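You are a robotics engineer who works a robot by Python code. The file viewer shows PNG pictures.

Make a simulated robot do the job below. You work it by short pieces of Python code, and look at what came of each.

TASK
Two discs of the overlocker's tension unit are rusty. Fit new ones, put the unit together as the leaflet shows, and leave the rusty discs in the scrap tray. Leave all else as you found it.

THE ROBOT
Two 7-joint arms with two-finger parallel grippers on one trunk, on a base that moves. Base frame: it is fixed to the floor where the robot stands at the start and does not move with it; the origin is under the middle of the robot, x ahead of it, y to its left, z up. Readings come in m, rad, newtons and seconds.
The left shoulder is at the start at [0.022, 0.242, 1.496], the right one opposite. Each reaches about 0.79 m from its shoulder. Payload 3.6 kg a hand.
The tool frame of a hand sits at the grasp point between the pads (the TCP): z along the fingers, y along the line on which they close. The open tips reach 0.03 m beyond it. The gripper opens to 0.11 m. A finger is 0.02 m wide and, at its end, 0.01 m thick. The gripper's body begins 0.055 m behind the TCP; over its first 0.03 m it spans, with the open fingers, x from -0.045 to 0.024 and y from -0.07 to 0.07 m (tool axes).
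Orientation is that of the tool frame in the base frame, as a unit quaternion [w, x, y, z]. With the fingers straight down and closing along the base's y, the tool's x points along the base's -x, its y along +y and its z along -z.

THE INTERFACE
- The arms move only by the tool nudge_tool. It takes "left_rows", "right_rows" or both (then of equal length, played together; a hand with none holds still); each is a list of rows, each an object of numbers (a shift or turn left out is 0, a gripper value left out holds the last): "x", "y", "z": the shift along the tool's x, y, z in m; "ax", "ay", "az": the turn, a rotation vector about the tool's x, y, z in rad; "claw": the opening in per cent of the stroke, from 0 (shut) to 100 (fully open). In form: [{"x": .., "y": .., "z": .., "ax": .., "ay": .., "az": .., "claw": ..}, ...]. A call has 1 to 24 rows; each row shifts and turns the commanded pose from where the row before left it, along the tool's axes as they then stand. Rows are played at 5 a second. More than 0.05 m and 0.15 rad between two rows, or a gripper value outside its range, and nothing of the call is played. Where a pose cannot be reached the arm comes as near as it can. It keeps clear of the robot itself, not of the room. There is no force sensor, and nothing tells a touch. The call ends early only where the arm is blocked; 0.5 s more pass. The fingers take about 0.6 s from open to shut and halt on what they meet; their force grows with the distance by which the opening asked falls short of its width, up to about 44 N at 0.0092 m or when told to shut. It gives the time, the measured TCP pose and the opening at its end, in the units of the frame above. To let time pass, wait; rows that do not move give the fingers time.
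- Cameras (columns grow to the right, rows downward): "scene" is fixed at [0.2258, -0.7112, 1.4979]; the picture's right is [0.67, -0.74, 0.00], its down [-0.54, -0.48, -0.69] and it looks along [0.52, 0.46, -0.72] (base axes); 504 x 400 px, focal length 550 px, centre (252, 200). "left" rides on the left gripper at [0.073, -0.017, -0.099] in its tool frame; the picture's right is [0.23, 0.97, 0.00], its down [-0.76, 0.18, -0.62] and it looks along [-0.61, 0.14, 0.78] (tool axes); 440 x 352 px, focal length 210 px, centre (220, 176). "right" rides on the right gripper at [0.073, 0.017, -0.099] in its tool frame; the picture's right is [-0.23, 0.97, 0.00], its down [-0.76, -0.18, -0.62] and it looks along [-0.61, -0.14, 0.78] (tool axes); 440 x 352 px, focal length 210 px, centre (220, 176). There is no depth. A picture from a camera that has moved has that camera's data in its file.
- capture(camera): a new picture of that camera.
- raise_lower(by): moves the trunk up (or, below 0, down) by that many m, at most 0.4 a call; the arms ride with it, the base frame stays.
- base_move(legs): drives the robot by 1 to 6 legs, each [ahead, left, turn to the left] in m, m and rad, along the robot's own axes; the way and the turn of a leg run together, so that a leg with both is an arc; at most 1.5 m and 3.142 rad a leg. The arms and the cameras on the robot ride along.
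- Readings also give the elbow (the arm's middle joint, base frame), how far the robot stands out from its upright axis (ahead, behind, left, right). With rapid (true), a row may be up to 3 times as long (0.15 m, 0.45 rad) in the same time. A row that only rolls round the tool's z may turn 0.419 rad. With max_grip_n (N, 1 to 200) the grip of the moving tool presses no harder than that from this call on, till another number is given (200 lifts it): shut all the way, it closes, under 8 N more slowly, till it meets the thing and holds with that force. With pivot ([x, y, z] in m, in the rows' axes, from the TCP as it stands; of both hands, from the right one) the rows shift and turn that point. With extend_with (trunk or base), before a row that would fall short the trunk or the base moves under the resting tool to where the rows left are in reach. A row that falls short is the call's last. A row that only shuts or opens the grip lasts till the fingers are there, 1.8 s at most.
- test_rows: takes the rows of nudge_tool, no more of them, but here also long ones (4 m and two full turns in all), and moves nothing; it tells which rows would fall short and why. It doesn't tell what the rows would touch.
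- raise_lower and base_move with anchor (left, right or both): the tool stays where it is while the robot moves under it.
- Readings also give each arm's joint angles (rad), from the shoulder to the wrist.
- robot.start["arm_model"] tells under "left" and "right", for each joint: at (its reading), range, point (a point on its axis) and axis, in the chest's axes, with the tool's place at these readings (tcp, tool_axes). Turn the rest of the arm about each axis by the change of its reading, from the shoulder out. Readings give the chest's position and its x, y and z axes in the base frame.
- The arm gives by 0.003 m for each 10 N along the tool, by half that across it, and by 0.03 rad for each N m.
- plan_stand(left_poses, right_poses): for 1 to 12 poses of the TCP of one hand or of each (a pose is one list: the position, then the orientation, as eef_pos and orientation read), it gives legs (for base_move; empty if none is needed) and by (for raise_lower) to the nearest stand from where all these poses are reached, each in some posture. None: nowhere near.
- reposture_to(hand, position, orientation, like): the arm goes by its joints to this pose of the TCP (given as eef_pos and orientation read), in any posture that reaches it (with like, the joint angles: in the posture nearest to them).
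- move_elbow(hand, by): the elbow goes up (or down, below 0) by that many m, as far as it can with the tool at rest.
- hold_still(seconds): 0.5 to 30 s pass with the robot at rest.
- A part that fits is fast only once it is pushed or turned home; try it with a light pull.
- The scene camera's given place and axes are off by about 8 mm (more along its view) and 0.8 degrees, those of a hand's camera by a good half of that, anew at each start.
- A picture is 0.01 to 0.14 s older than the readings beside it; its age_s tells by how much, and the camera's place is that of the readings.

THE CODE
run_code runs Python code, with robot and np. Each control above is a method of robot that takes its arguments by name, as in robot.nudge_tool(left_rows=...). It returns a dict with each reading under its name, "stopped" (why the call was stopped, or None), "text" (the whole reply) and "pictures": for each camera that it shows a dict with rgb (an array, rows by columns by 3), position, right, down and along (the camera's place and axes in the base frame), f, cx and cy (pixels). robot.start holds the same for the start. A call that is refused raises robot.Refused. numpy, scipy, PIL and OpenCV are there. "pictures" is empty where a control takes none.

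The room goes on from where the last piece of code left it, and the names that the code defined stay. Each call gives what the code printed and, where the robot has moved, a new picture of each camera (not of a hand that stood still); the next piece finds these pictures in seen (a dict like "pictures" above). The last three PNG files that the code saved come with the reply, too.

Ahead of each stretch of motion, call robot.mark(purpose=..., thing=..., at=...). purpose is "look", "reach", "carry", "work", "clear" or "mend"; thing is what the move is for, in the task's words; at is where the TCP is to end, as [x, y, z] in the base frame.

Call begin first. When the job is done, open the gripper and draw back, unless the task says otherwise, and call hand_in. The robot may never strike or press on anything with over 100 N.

Request:
begin()

```text
The code runs in /workdir/runs/start0.
t: 0.0
left_eef_pos: [0.349, -0.0016, 1.0787]
left_orientation: [0.0, 0.0, 1.0, -0.001]
left_gripper_width: 0.1102
left_joint angles: [0.541, 0.079, -1.026, 1.571, 1.295, -2.225, 1.85]
left_elbow: [0.1955, 0.2391, 1.235]
right_eef_pos: [0.3586, -0.3102, 1.034]
right_orientation: [0.0, 0.0, 1.0, 0.0]
right_gripper_width: 0.11
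right_joint angles: [0.124, -0.103, 0.319, 1.709, 2.203, 2.241, 2.002]
right_elbow: [0.0881, -0.2193, 1.1914]
trunk travel left (down, up): [-0.609, 0.154]
robot x, y, heading: [0.0002, -0.001, -0.002]
stands out: [0.416, 0.277, 0.311, 0.38]
chest position: [0.0024, -0.0002, 1.4944]
chest axes: [[1.0, 0.0, -0.0063], [0.0, 1.0, 0.0001], [0.0063, -0.0001, 1.0]]
at 0 s; pictures: scene, right, left
```

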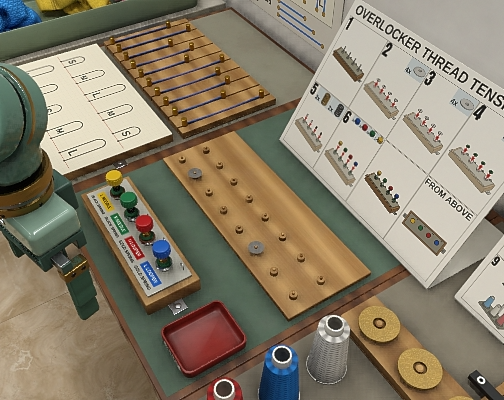

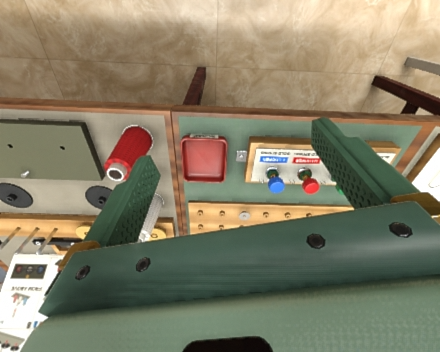

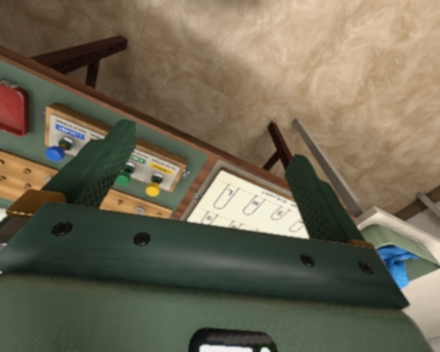

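```python
from PIL import Image
import cv2, json
print(robot.start.keys())
P=robot.start['pictures']
for k,v in P.items():
    print(k,{a:b for a,b in v.items() if a!='rgb'})
def crop(p,box,s,name):
    im=Image.fromarray(p['rgb'] if isinstance(p,dict) else p).crop(box)
    im=im.resize((im.width*s,im.height*s),Image.LANCZOS); im.save(name)
crop(P['scene'],(270,0,504,290),4,'a.png')
crop(P['scene'],(60,120,380,400),4,'b.png')
crop(P['right'],(160,100,420,240),4,'c.png')
print(json.dumps(robot.start['arm_model'],default=lambda x:x.tolist()))
```

```text
dict_keys(['stopped', 'text', 't', 'left_eef_pos', 'left_orientation', 'left_gripper_width', 'left_joint angles', 'left_elbow', 'right_eef_pos', 'right_orientation', 'right_gripper_width', 'right_joint angles', 'right_elbow', 'trunk travel left (down, up)', 'robot x, y, heading', 'stands out', 'chest position', 'chest axes', 'pictures', 'arm_model'])
scene {'position': array([ 0.2258, -0.7112,  1.4979]), 'right': array([ 0.6684, -0.7438,  0.    ]), 'down': array([-0.5357, -0.4814, -0.6938]), 'along': array([ 0.5161,  0.4637, -0.7202]), 'f': 549.5, 'cx': 252.0, 'cy': 200.0, 'age_s': 0.068}
right {'position': array([ 0.2851, -0.2941,  1.1329]), 'right': array([ 2.275e-01,  9.738e-01, -5.000e-04]), 'down': array([ 0.7616, -0.1776,  0.6232]), 'along': array([ 0.6068, -0.142 , -0.782 ]), 'f': 210.5, 'cx': 220.0, 'cy': 176.0, 'age_s': 0.039}
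left {'position': array([ 0.2747, -0.0195,  1.1764]), 'right': array([-2.285e-01,  9.736e-01, -7.000e-04]), 'down': array([0.7602, 0.1789, 0.6246]), 'along': array([ 0.6083,  0.1422, -0.7809]), 'f': 210.5, 'cx': 220.0, 'cy': 176.0, 'age_s': 0.04}
{"left": {"at": [0.5414, 0.07906, -1.02538, 1.57027, 1.29451, -2.22512, 1.85005], "range": [[-1.15192, 2.96706], [-0.40143, 2.56563], [-2.56563, 2.56563], [0.03491, 2.51327], [-2.86234, 2.86234], [-2.86234, 2.86234], [-3.00197, 3.00197]], "point": [[0.0195, 0.1738, 0.0002], [0.0195, 0.2418, 0.0002], [0.0677, 0.2492, -0.0797], [0.1939, 0.2416, -0.2601], [0.2531, 0.1654, -0.2658], [0.347, -0.0015, -0.2248], [0.3474, -0.0015, -0.2798]], "axis": [[0.0, -1.0, 0.0001], [0.8568, 0.0, 0.5157], [-0.5141, -0.0789, 0.8541], [-0.7114, -0.5171, -0.4759], [-0.4795, 0.8522, -0.2093], [-0.8359, 0.2381, 0.4945], [-0.0069, -0.0002, 1.0]], "slides": [false, false, false, false, false, false, false], "tcp": [0.3483, -0.0015, -0.4148], "tool_axes": [[-1.0, -0.0007, -0.0069], [-0.0007, 1.0, 0.0002], [0.0069, 0.0002, -1.0]]}, "right": {"at": [0.12427, -0.10332, 0.31957, 1.70885, 2.20208, 2.24048, 2.00154], "range": [[-1.15192, 2.96706], [-0.40143, 2.56563], [-2.56563, 2.56563], [0.03491, 2.51327], [-2.86234, 2.86234], [-2.86234, 2.86234], [-3.00197, 3.00197]], "point": [[0.0195, -0.1736, 0.0003], [0.0195, -0.2416, 0.0003], [0.0311, -0.2319, -0.0921], [0.0857, -0.2185, -0.3052], [0.1778, -0.2467, -0.313], [0.358, -0.31, -0.2697], [0.3583, -0.31, -0.3247]], "axis": [[0.0, -1.0, 0.0001], [-0.9923, 0.0, -0.1242], [0.1235, 0.1031, -0.987], [-0.2996, -0.9443, -0.1361], [0.92, -0.3237, 0.2208], [0.7898, 0.3619, -0.4951], [0.0062, 0.0004, -1.0]], "slides": [false, false, false, false, false, false, false], "tcp": [0.3592, -0.31, -0.4597], "tool_axes": [[-1.0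, -0.0002, -0.0062], [-0.0002, 1.0, 0.0004], [0.0062, 0.0004, -1.0]]}}
at 0 s; pictures: a.png, b.png, c.png
```

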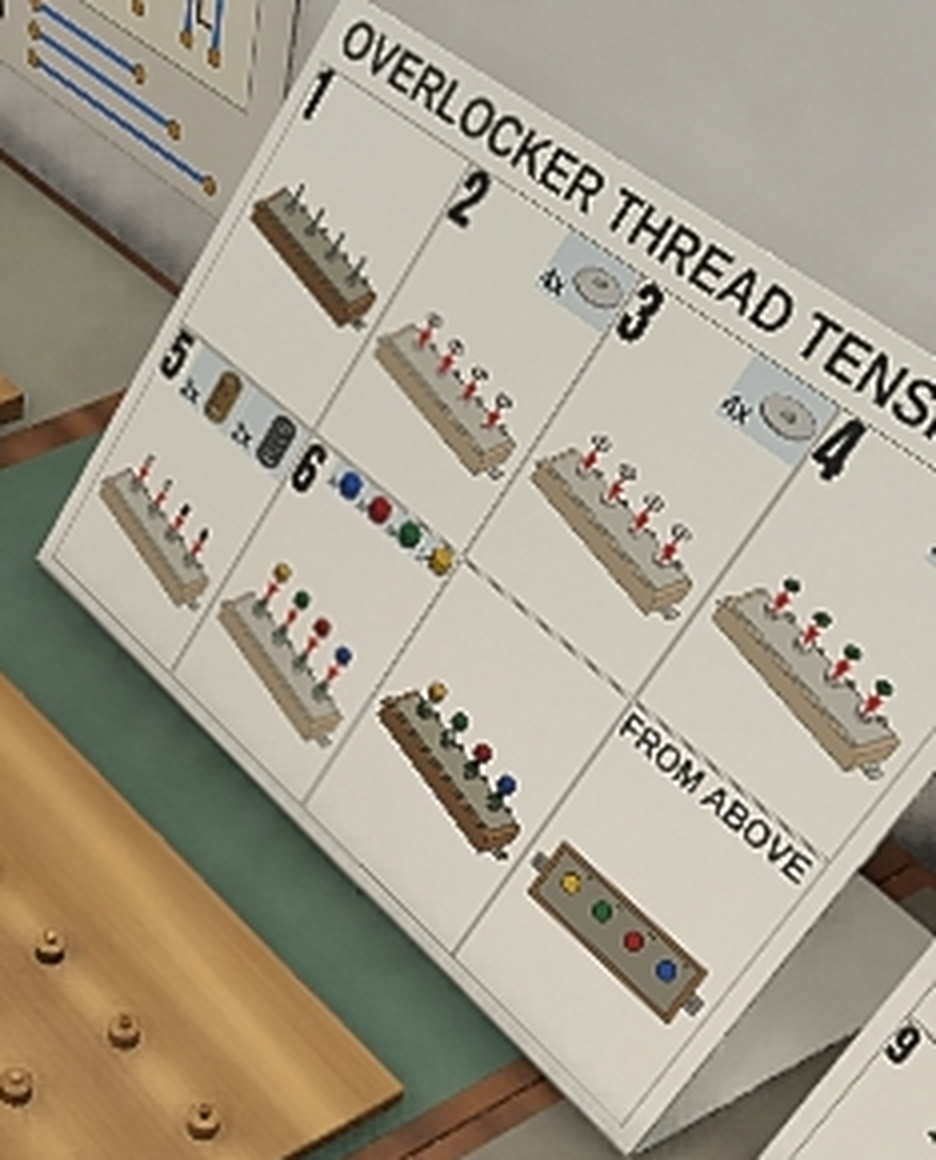

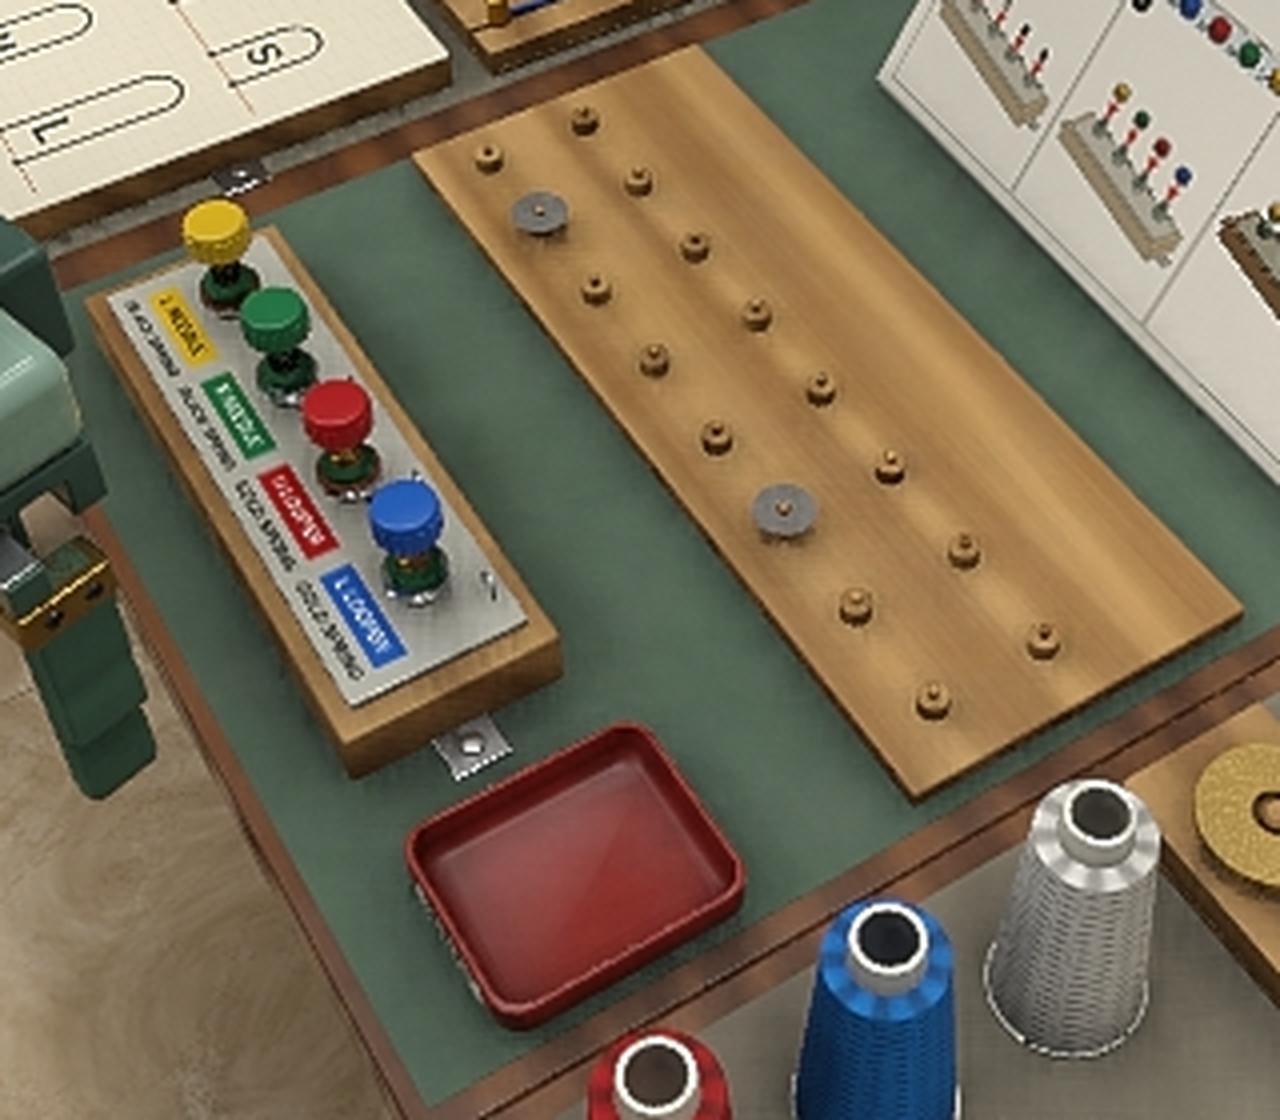

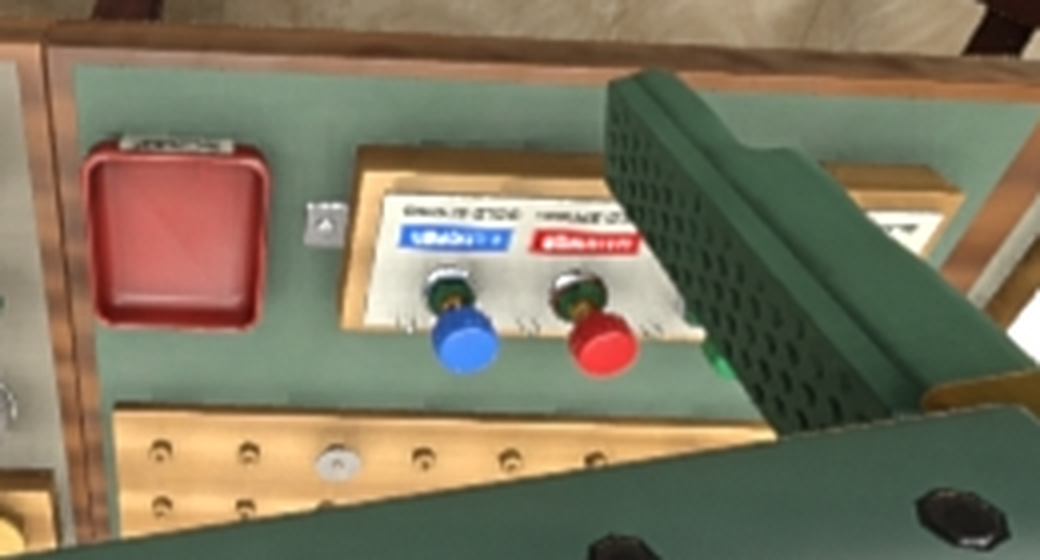

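```python
def cap(c,n=1):
    ps=[robot.capture(camera=c)['pictures'][c] for _ in range(n)]
    p=dict(ps[-1]); p['rgb']=np.mean([q['rgb'].astype(float) for q in ps],0).round().astype(np.uint8)
    p['sd']=np.std([q['rgb'].astype(float) for q in ps],0).mean()
    return p
S0=cap('scene',6); R0=cap('right',4); L0=cap('left',4)
print(S0['sd'],R0['sd'],L0['sd'])
def crop(p,box,s,name,m=Image.BICUBIC):
    im=Image.fromarray(p['rgb'] if isinstance(p,dict) else p).crop(box)
    im=im.resize((im.width*s,im.height*s),m); im.save(name)
crop(S0,(80,155,200,305),8,'a.png')
crop(R0,(250,145,345,205),12,'b.png')
crop(L0,(35,95,195,215),7,'c.png')
```

```text
0.66161516807172 2.8147354829403963 5.16402396740267
at 0 s; pictures: a.png, b.png, c.png
```

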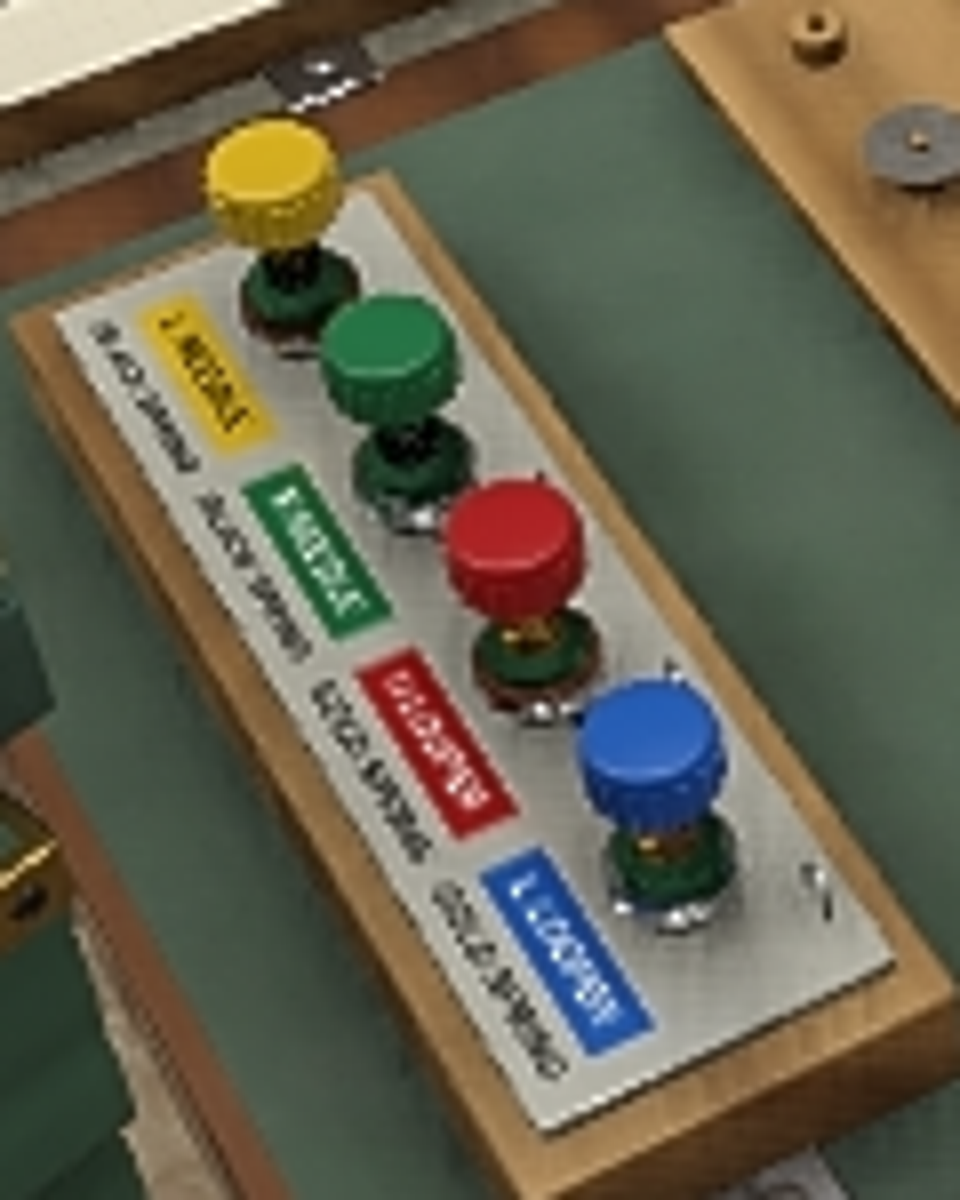

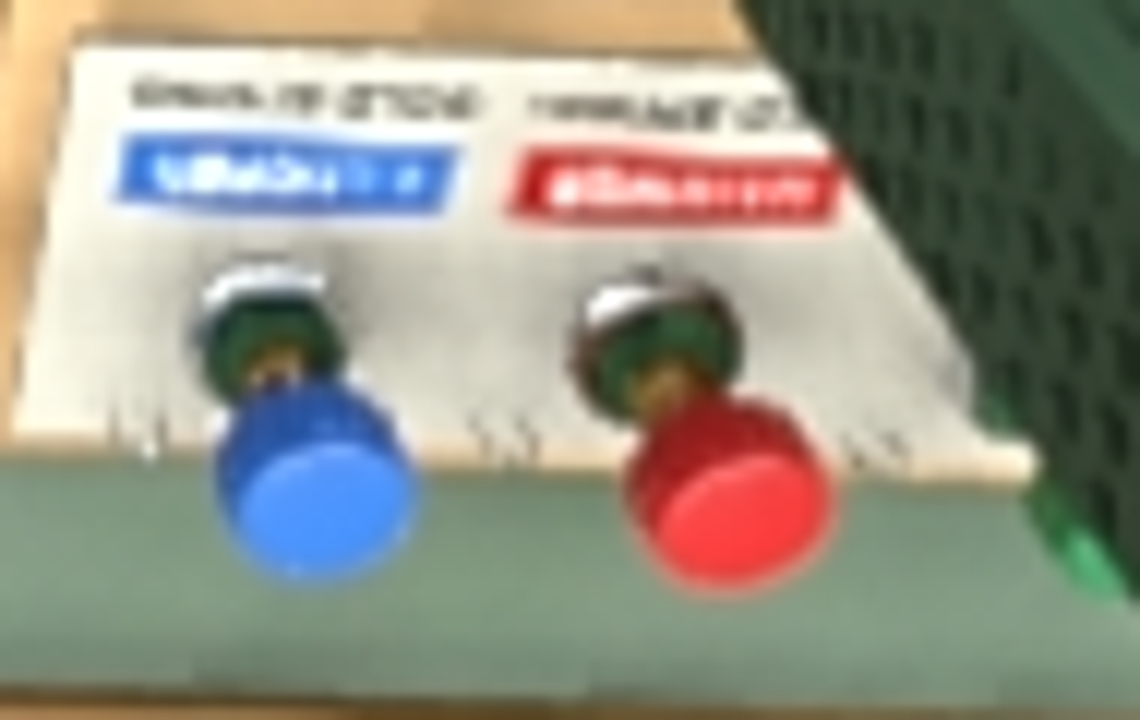

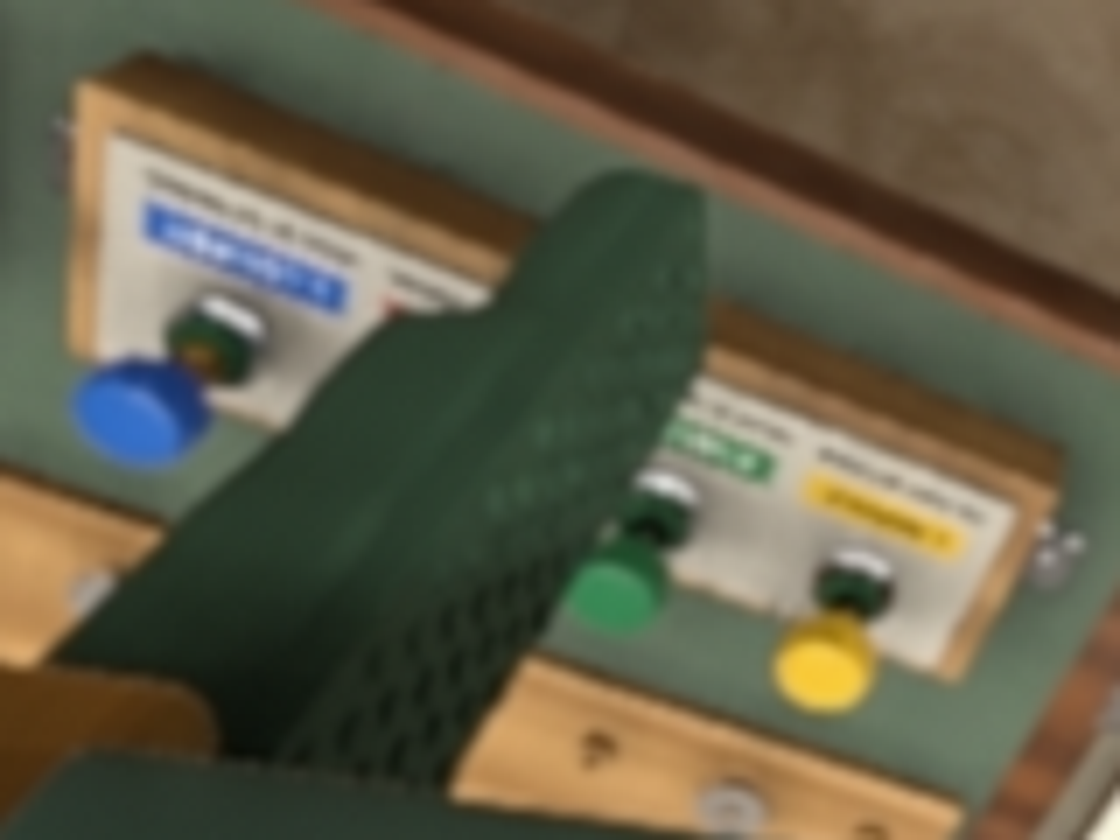

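```python
src=np.float32([[355.5,-0.5],[504+52,110],[427,289],[279,139]])
# use panel corners instead
src=np.float32([[270+322/4,68/4],[270+845/4,408/4],[270+455/4,955/4],[270+52/4,556/4]])-0.5
dst=np.float32([[50,120],[1100,120],[1100,920],[50,920]])
H=cv2.getPerspectiveTransform(src,dst)
w=cv2.warpPerspective(S0['rgb'],H,(1500,980),flags=cv2.INTER_LANCZOS4)
Image.fromarray(w).save('a.png')
crop(S0,(100,165,180,275),12,'b.png',Image.NEAREST)
crop(S0,(235,225,305,280),14,'c.png')
```

```text
at 0 s; pictures: a.png, b.png, c.png
```

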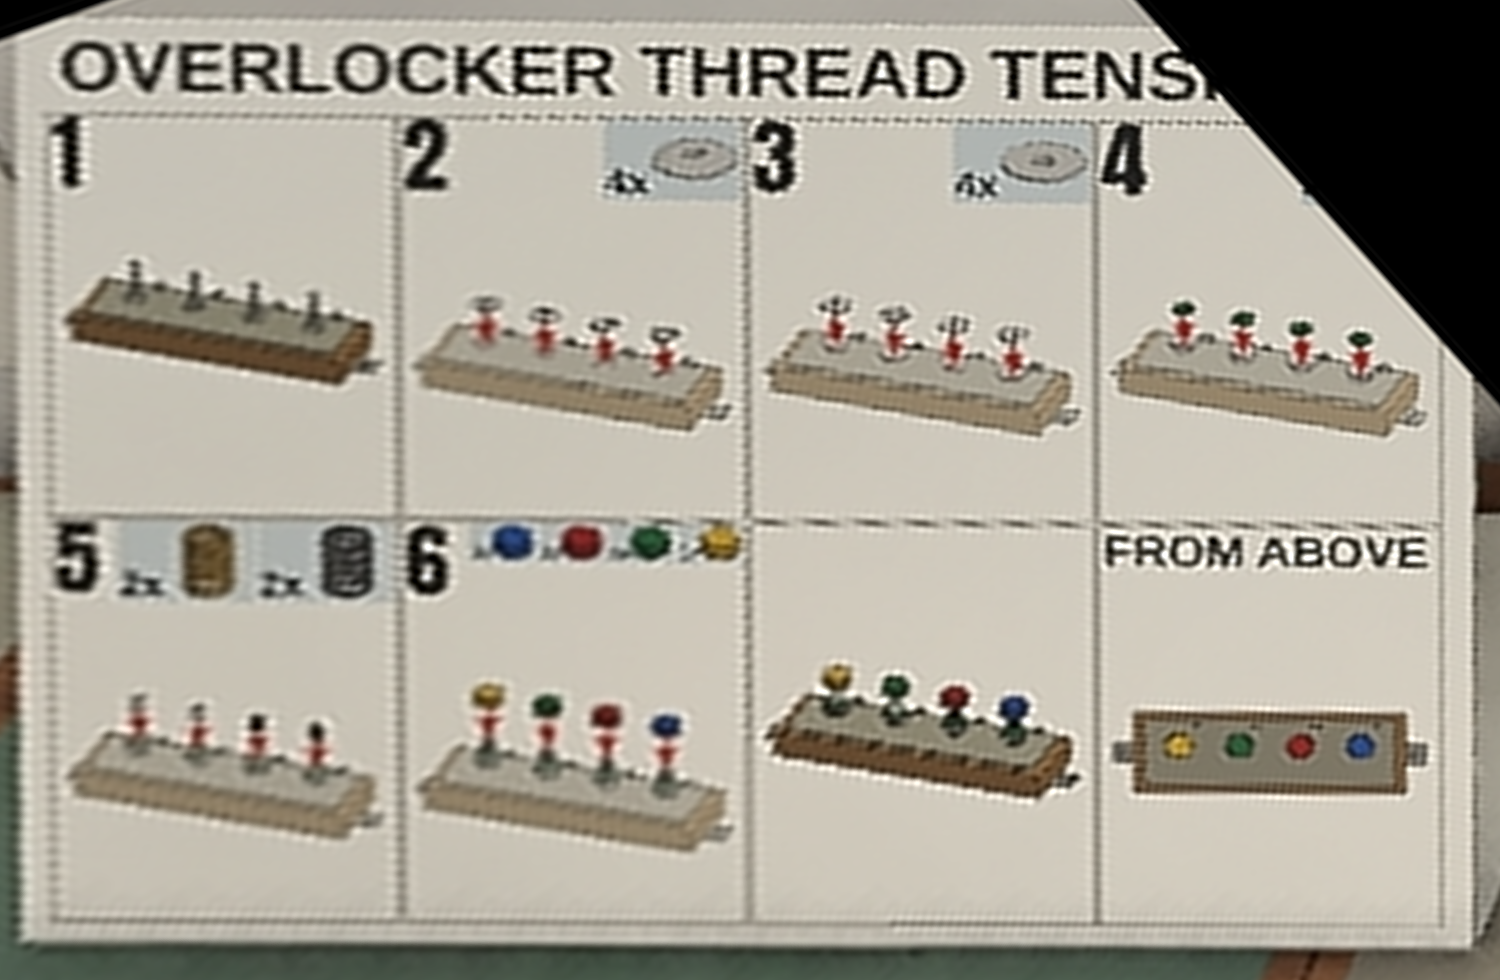

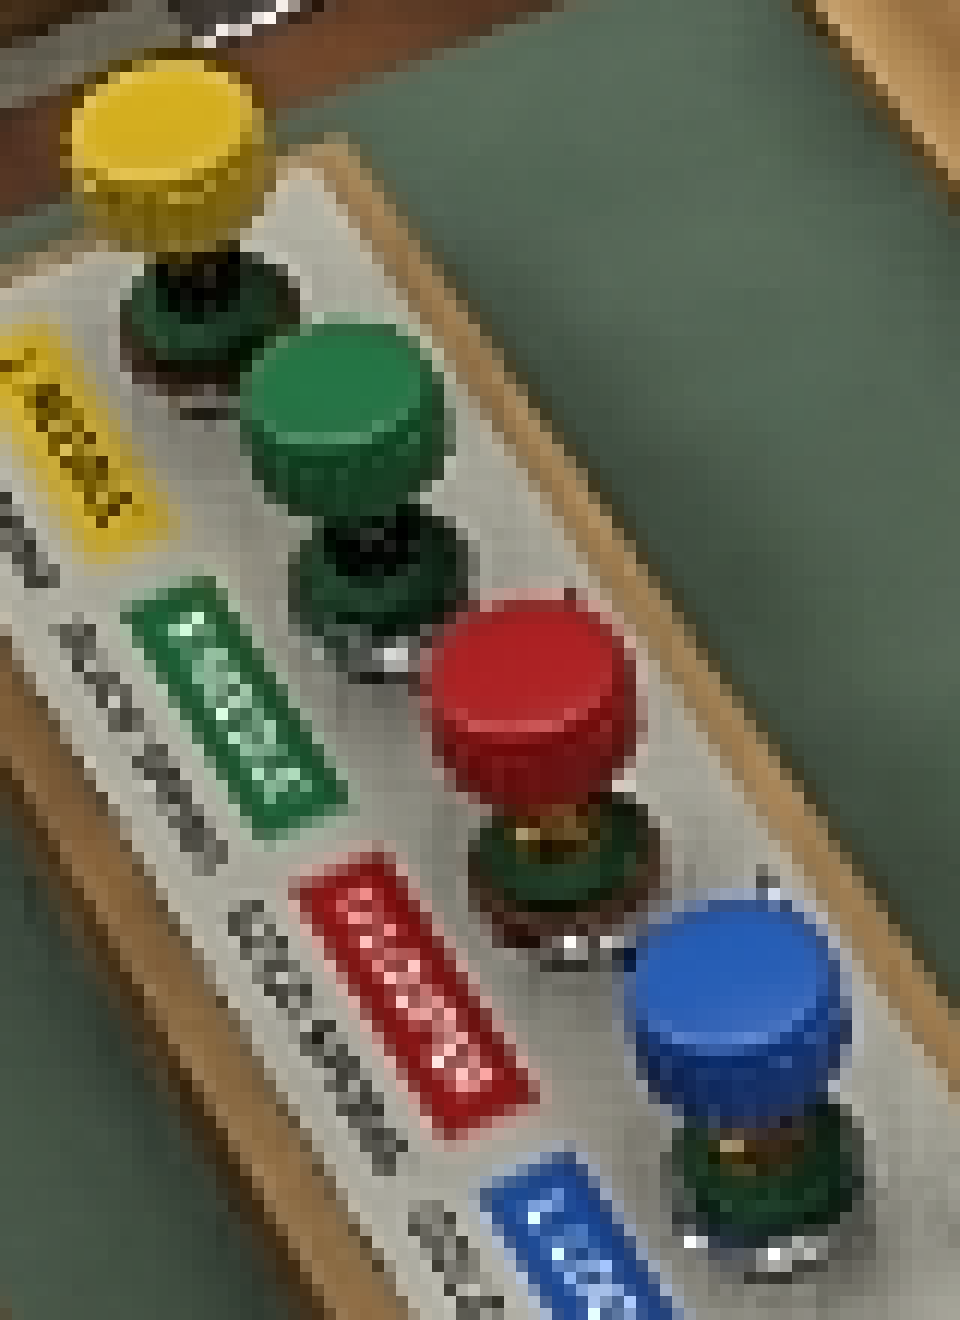

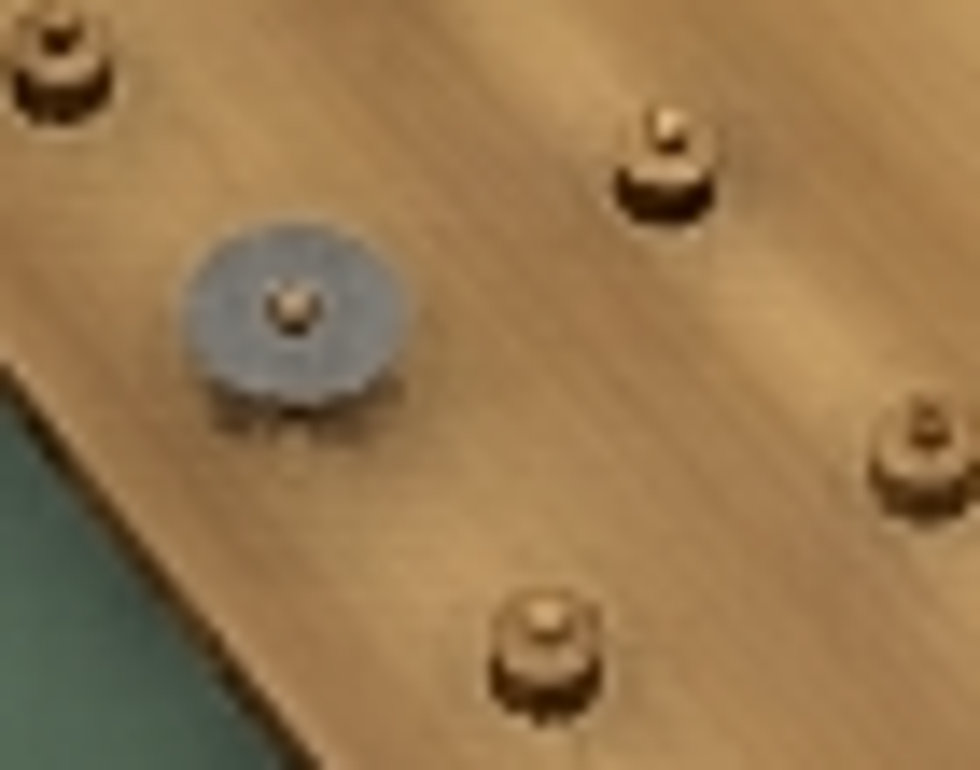

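```python
from scipy.spatial.transform import Rotation as Rot
from scipy.optimize import least_squares
np.set_printoptions(precision=4,suppress=True,linewidth=160)
def ray(p,u,v):
    d=np.array(p['along'])+np.array(p['right'])*(u-p['cx'])/p['f']+np.array(p['down'])*(v-p['cy'])/p['f']
    return np.array(p['position']),d/np.linalg.norm(d)
def proj(p,X):
    d=np.asarray(X)-p['position']; z=d@p['along']
    return np.stack([p['cx']+p['f']*(d@p['right'])/z,p['cy']+p['f']*(d@p['down'])/z],-1)
def tri(obs):
    A=np.zeros((3,3));b=np.zeros(3)
    for p,uv in obs:
        o,d=ray(p,*uv);M=np.eye(3)-np.outer(d,d);A+=M;b+=M@o
    X=np.linalg.solve(A,b)
    return X,[np.round(proj(p,X)-uv,1) for p,uv in obs]
def onz(p,u,v,z):
    o,d=ray(p,u,v);return o+d*(z-o[2])/d[2]
print('blue',tri([(S0,(161.25,246.25)),(R0,(277.1,187.5)),(L0,(54,154.7))]))
print('red',tri([(S0,(144,220.1)),(R0,(311.8,188.5))]))
print('green',tri([(S0,(128.4,196.6)),(L0,(122.4,180.4))]))
print('yellow',tri([(S0,(113.5,174.4)),(L0,(152.4,191.7))]))
print('disc1',tri([(S0,(256,247.3)),(R0,(244.4,215.6))]))
print('disc2',tri([(S0,(194.8,173.3)),(L0,(139.3,209.7))]))
print('plate near right',tri([(S0,(80+540/8,155+1130/8)),(R0,(250+75/12,145+45/12)),(L0,(35+108/7,95+130/7))]))
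print('plate near left',tri([(S0,(80+55/8,155+315/8)),(L0,(35+1015/7,95+513/7))]))
print('plate far right',tri([(S0,(80+895/8,155+962/8)),(R0,(250+12/12,145+432/12))]))
print('board near right',tri([(S0,(60+915/4,120+795/4)),(R0,(160+115/4,100+408/4))]))
print('screw',tri([(S0,(60+472/4,120+745/4)),(R0,(160+324/4,100+223/4))]))
```

```text
blue (array([ 0.5315, -0.2573,  0.8641]), [array([ 1.9, -8. ]), array([-2.5, -3.4]), array([-0.7, -3.1])])
red (array([ 0.5385, -0.2055,  0.8724]), [array([-0.5, -5.2]), array([-3.9, -3.4])])
green (array([ 0.5609, -0.1438,  0.8643]), [array([ 1.6, -4.7]), array([-0.4, -4.2])])
yellow (array([ 0.5754, -0.0867,  0.8672]), [array([ 1.3, -4.3]), array([-0.4, -3.8])])
disc1 (array([ 0.66  , -0.3299,  0.8006]), [array([ 0.1, -6.1]), array([-2.8, -3.4])])
disc2 (array([ 0.7139, -0.1317,  0.8013]), [array([ 0.9, -4. ]), array([-0.3, -2.9])])
plate near right (array([ 0.4798, -0.2795,  0.8136]), [array([ 3.6, -9. ]), array([-2.5, -3.4]), array([-0.4, -4.1])])
plate near left (array([ 0.5414, -0.0435,  0.8179]), [array([ 2. , -5.1]), array([-0.3, -4.5])])
plate far right (array([ 0.5462, -0.3003,  0.8137]), [array([ 0.9, -7.1]), array([-3.4, -4.5])])
board near right (array([ 0.6032, -0.4496,  0.7821]), [array([ 1.4, -7.4]), array([-2.7, -4. ])])
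screw (array([ 0.5064, -0.3094,  0.7808]), [array([ 1.8, -6.5]), array([-2.8, -4.4])])
at 0 s; pictures: none, as the robot has not moved
```

```python
def Rdown(yaw,tilt=0):
    R=Rot.from_euler('z',yaw)*Rot.from_euler('y',-tilt)*Rot.from_quat([0,1,0,0])
    return R
def q_of(R):
    x,y,z,w=R.as_quat(); return [float(w),float(x),float(y),float(z)]
def R_of(q): return Rot.from_quat([q[1],q[2],q[3],q[0]])
yaw=np.radians(-14.5)
q=q_of(Rdown(yaw)); print(q,Rdown(yaw).as_matrix())
for n,uv in dict(tray=(204,338),trayc1=(162,333),trayc2=(218,302),trayc3=(246,340),trayc4=(188,376)).items(): print(n,onz(S0,uv[0],uv[1]-6,0.79))
pegsS=[(488,155),(540,213),(595,287),(654,358),(716,435),(784,510),(856,603),(933,697),(584,118),(638,178),(695,244),(757,313),(820,386),(890,463),(964,548),(1043,637)]
for u,v in pegsS: print(onz(S0,60+u/4,120+v/4-5,0.80))
poses=[[0.5385,-0.2055,0.85],[0.575,-0.087,0.85],[0.575,-0.087,0.95],[0.66,-0.33,0.825],[0.714,-0.132,0.825],[0.73,-0.08,0.825],[0.68,-0.23,0.825],[0.5,-0.38,0.83],[0.5,-0.38,0.93]]
r=robot.plan_stand(right_poses=[p+q for p in poses]); print(r)
poses+= [[0.76,-0.15,0.825],[0.72,-0.3,0.825]]
r=robot.plan_stand(right_poses=[p+q for p in poses]); print(r)
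```

```text
[0.0, 0.12619896913582976, 0.992004949679715, 0.0] [[-0.9681  0.2504  0.    ]
 [ 0.2504  0.9681  0.    ]
 [ 0.      0.     -1.    ]]
tray [ 0.4884 -0.3815  0.79  ]
trayc1 [ 0.4532 -0.3299  0.79  ]
trayc2 [ 0.5465 -0.3531  0.79  ]
trayc3 [ 0.5268 -0.4291  0.79  ]
trayc4 [ 0.4322 -0.4072  0.79  ]
[ 0.7278 -0.0796  0.8   ]
[ 0.716  -0.1277  0.8   ]
[ 0.6984 -0.1816  0.8   ]
[ 0.6845 -0.2321  0.8   ]
[ 0.6697 -0.2828  0.8   ]
[ 0.6583 -0.3315  0.8   ]
[ 0.6418 -0.3842  0.8   ]
[ 0.6274 -0.435   0.8   ]
[ 0.7778 -0.0944  0.8   ]
[ 0.7641 -0.1446  0.8   ]
[ 0.7491 -0.1959  0.8   ]
[ 0.7351 -0.247   0.8   ]
[ 0.7204 -0.297   0.8   ]
[ 0.7069 -0.3476  0.8   ]
[ 0.692  -0.3988  0.8   ]
[ 0.678  -0.4492  0.8   ]
{'stopped': None, 'text': 'legs: [[0.15, 0.075, 0.0]]\nby: -0.4', 'legs': [[0.15, 0.075, 0.0]], 'by': -0.4, 'pictures': {}}
{'stopped': None, 'text': 'legs: [[0.15, 0.0, 0.0]]\nby: -0.5', 'legs': [[0.15, 0.0, 0.0]], 'by': -0.5, 'pictures': {}}
at 0 s; pictures: scene
```

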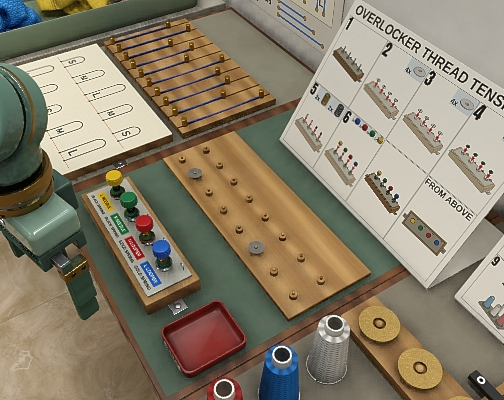

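```python
for x in [0.45,0.5,0.55,0.6,0.65,0.7]:
    r=robot.plan_stand(right_poses=[[x,-0.242,0.825]+q]); print(x,r['legs'],r['by'])
for n,uv in dict(e1=(169,397),e2=(78,197),e3=(153,385),e4=(97,290)).items(): print(n,onz(S0,uv[0],uv[1]-6,0.778))
AM=robot.start['arm_model']
def fk(side,qj,full=False):
    m=AM[side]; R=np.eye(3); t=np.zeros(3); pts=[]
    for i in range(7):
        a=np.array(m['axis'][i]);a=a/np.linalg.norm(a);p=np.array(m['point'][i])
        pts.append(R@p+t)
        Ri=Rot.from_rotvec(a*(qj[i]-m['at'][i])).as_matrix()
        t=R@(p-Ri@p)+t; R=R@Ri
    T=np.array(m['tool_axes']).T
    return (R@np.array(m['tcp'])+t,R@T,pts) if full else (R@np.array(m['tcp'])+t,R@T)
def ik(side,p,Rm,q0,w=0.002):
    m=AM[side];lo,hi=np.array(m['range']).T
    def f(x):
        a,b=fk(side,x);return np.r_[a-p,0.3*Rot.from_matrix(b@Rm.T).as_rotvec(),w*(x-q0)]
    s=least_squares(f,np.clip(q0,lo+.06,hi-.06),bounds=(lo+.05,hi-.05));return s.x,np.linalg.norm(s.fun[:6])
q0=np.array(AM['right']['at'])
tests=[[0.5385,-0.2055,0.85],[0.575,-0.087,0.85],[0.575,-0.087,0.95],[0.714,-0.132,0.825],[0.714,-0.132,0.9],[0.72,-0.3,0.825],[0.627,-0.435,0.825],[0.49,-0.38,0.83],[0.49,-0.38,0.93]]
for ch in [(0.15,0,1.2),(0.15,0.05,1.15),(0.2,0.05,1.2),(0.2,0.05,1.25)]:
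    print(ch)
    for p in tests:
        x,e=ik('right',np.array(p)-ch,Rdown(yaw).as_matrix(),q0);print('  ',p,x.round(2),round(e,4),(fk('right',x,True)[2][3]+ch).round(2))
```

```text
0.45 [] -0.3
0.5 [] -0.3
0.55 [] -0.4
0.6 [] -0.5
0.65 [[0.075, 0.0, 0.0]] -0.4
0.7 [[0.075, 0.0, 0.0]] -0.5
e1 [ 0.3972 -0.4051  0.778 ]
e2 [0.5439 0.0069 0.778 ]
e3 [ 0.3941 -0.3758  0.778 ]
e4 [ 0.4398 -0.1885  0.778 ]
(0.15, 0, 1.2)
   [0.5385, -0.2055, 0.85] [ 0.28 -0.35  0.18  1.86  1.45  2.81  1.85] 0.0046 [ 0.28 -0.14  0.93]
   [0.575, -0.087, 0.85] [ 0.39 -0.35 -0.13  1.59  1.69  2.71  2.37] 0.0 [ 0.31 -0.13  0.94]
   [0.575, -0.087, 0.95] [ 0.48 -0.35 -0.16  1.64  1.61  2.81  2.29] 0.0637 [ 0.33 -0.13  0.96]
   [0.714, -0.132, 0.825] [ 0.92 -0.29  0.27  0.68  2.14  1.92  2.84] 0.0001 [ 0.43 -0.16  1.04]
   [0.714, -0.132, 0.9] [ 0.94 -0.29  0.17  0.9   1.99  2.29  2.61] 0.0001 [ 0.43 -0.16  1.05]
   [0.72, -0.3, 0.825] [ 0.93 -0.02  0.36  0.7   2.21  1.95  2.54] 0.0001 [ 0.44 -0.25  1.04]
   [0.627, -0.435, 0.825] [0.63 0.18 0.41 1.19 2.19 2.31 2.08] 0.0 [ 0.37 -0.31  0.97]
   [0.49, -0.38, 0.83] [0.09 0.34 0.2  1.92 2.25 2.81 2.08] 0.0 [ 0.22 -0.35  0.91]
   [0.49, -0.38, 0.93] [ 0.19  0.8  -0.03  2.07  2.81  2.81  2.56] 0.0097 [ 0.24 -0.47  0.99]
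(0.15, 0.05, 1.15)
   [0.5385, -0.2055, 0.85] [ 0.38 -0.35  0.34  1.91  1.37  2.81  1.65] 0.0361 [ 0.31 -0.09  0.89]
   [0.575, -0.087, 0.85] [ 0.41 -0.35 -0.    1.7   1.52  2.81  2.1 ] 0.0307 [ 0.31 -0.08  0.89]
   [0.575, -0.087, 0.95] [ 0.53 -0.35 -0.02  1.72  1.51  2.81  2.1 ] 0.0998 [ 0.34 -0.08  0.91]
   [0.714, -0.132, 0.825] [ 0.9  -0.22  0.22  0.92  2.03  2.23  2.56] 0.0001 [ 0.43 -0.13  0.98]
   [0.714, -0.132, 0.9] [ 0.97 -0.18  0.11  1.03  1.84  2.63  2.3 ] 0.0 [ 0.44 -0.14  1.  ]
   [0.72, -0.3, 0.825] [0.97 0.07 0.34 0.78 2.16 2.15 2.36] 0.0001 [ 0.44 -0.22  1.  ]
   [0.627, -0.435, 0.825] [0.7  0.33 0.37 1.15 2.18 2.47 1.94] 0.0 [ 0.38 -0.3   0.95]
   [0.49, -0.38, 0.83] [0.1  0.64 0.17 1.91 2.59 2.81 2.22] 0.0 [ 0.22 -0.38  0.91]
   [0.49, -0.38, 0.93] [ 1.11 -0.35  1.18  2.    0.9   2.51  0.9 ] 0.0001 [ 0.45 -0.11  1.03]
(0.2, 0.05, 1.2)
   [0.5385, -0.2055, 0.85] [ 0.17 -0.35  0.3   2.06  1.45  2.81  1.66] 0.0138 [ 0.3  -0.09  0.91]
   [0.575, -0.087, 0.85] [ 0.2  -0.35 -0.06  1.86  1.51  2.81  2.09] 0.0092 [ 0.31 -0.08  0.92]
   [0.575, -0.087, 0.95] [ 0.24 -0.35 -0.11  1.98  1.49  2.81  2.09] 0.0823 [ 0.32 -0.08  0.92]
   [0.714, -0.132, 0.825] [ 0.66 -0.26  0.2   1.18  2.    2.25  2.5 ] 0.0 [ 0.43 -0.12  0.98]
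   [0.714, -0.132, 0.9] [ 0.72 -0.24  0.14  1.32  1.69  2.71  2.17] 0.0 [ 0.44 -0.12  0.99]
   [0.72, -0.3, 0.825] [0.72 0.03 0.35 1.08 2.14 2.22 2.27] 0.0 [ 0.45 -0.21  0.98]
   [0.627, -0.435, 0.825] [0.49 0.29 0.45 1.32 2.24 2.42 1.94] 0.0 [ 0.38 -0.29  0.95]
   [0.49, -0.38, 0.83] [-0.07  0.38  0.39  1.99  2.35  2.78  1.99] 0.0 [ 0.23 -0.32  0.91]
   [0.49, -0.38, 0.93] [-0.09  0.8   0.29  2.15  2.81  2.81  2.39] 0.0131 [ 0.23 -0.42  0.99]
(0.2, 0.05, 1.25)
   [0.5385, -0.2055, 0.85] [ 0.1  -0.25  0.24  1.96  1.77  2.62  1.97] 0.0 [ 0.28 -0.12  0.95]
   [0.575, -0.087, 0.85] [ 0.16 -0.35 -0.02  1.77  1.8   2.49  2.37] 0.0 [ 0.3  -0.08  0.97]
   [0.575, -0.087, 0.95] [ 0.21 -0.35 -0.08  1.93  1.5   2.81  2.09] 0.0461 [ 0.31 -0.08  0.97]
   [0.714, -0.132, 0.825] [ 0.65 -0.26  0.26  1.03  2.12  1.99  2.65] 0.0001 [ 0.43 -0.12  1.03]
   [0.714, -0.132, 0.9] [ 0.67 -0.25  0.16  1.23  1.93  2.39  2.42] 0.0 [ 0.43 -0.12  1.03]
   [0.72, -0.3, 0.825] [0.72 0.02 0.41 0.92 2.25 1.96 2.41] 0.0001 [ 0.45 -0.21  1.03]
   [0.627, -0.435, 0.825] [0.5  0.23 0.54 1.19 2.32 2.15 2.06] 0.0 [ 0.39 -0.28  1.  ]
   [0.49, -0.38, 0.83] [-0.    0.13  0.52  1.88  2.27  2.52  1.91] 0.0 [ 0.24 -0.25  0.94]
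   [0.49, -0.38, 0.93] [-0.1   0.66  0.3   2.08  2.65  2.81  2.25] 0.0 [ 0.22 -0.39  1.01]
at 0 s; pictures: scene
```

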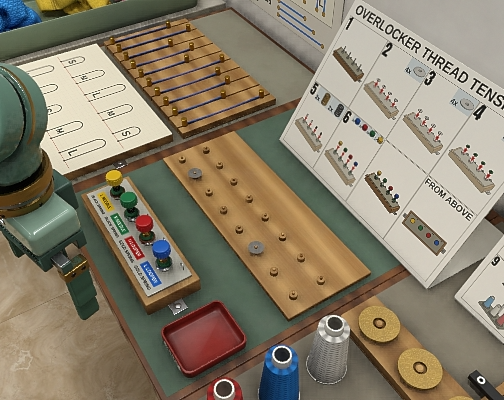

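```python
print('R leg1 foot',onz(R0,201,68,0),'leg2',onz(R0,376,80,0))
print('L leg1',onz(L0,122,42,0),'leg2',onz(L0,273,125,0),'grey',onz(L0,297,120,0))
print('edge R',[onz(R0,u,v,0.778) for u,v in [(0,97),(172,105),(440,116)]])
print('edge L',[onz(L0,u,v,0.778) for u,v in [(0,45),(215,145),(290,180)]])
r=robot.test_rows(right_rows=[{'x':-0.02}]*15);print(r['text'])
r=robot.test_rows(right_rows=[{'x':-0.19,'y':0.1,'z':0.18}]);print(r['text'])
r=robot.test_rows(right_rows=[{'x':-0.35,'y':0.18,'z':0.21}]);print(r['text'])
crop(R0,(0,0,440,352),3,'a.png');crop(L0,(0,0,440,352),3,'b.png')
```

```text
R leg1 foot [ 0.4862 -0.4368  0.    ] leg2 [0.7398 0.4076 0.    ]
L leg1 [ 0.5051 -0.4438 -0.    ] leg2 [0.7372 0.4145 0.    ] grey [0.6752 0.5402 0.    ]
edge R [array([ 0.3142, -0.6762,  0.778 ]), array([ 0.3917, -0.4029,  0.778 ]), array([0.517 , 0.0483, 0.778 ])]
edge L [array([ 0.4022, -0.3558,  0.778 ]), array([0.5037, 0.0228, 0.778 ]), array([0.5579, 0.2236, 0.778 ])]
right hand would fall short: row 10, 11, 12, 13, 14, 15 (row 10: the arm is stretched; short by 0.004 m and 0.0 rad; the last pose is in reach with the trunk moved by -0.3 m; with extend_with the robot looks for a place from which the rows are in reach)
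right hand would fall short: row 1 (row 1: the arm is stretched; short by 0.098 m and 0.0 rad; the last pose is in reach with the trunk moved by -0.25 m; with extend_with the robot looks for a place from which the rows are in reach)
right hand would fall short: row 1 (row 1: the arm is stretched; short by 0.259 m and 0.0 rad; the last pose is in reach with the trunk moved by -0.55 m; with extend_with the robot looks for a place from which the rows are in reach)
at 0 s; pictures: scene, a.png, b.png
```

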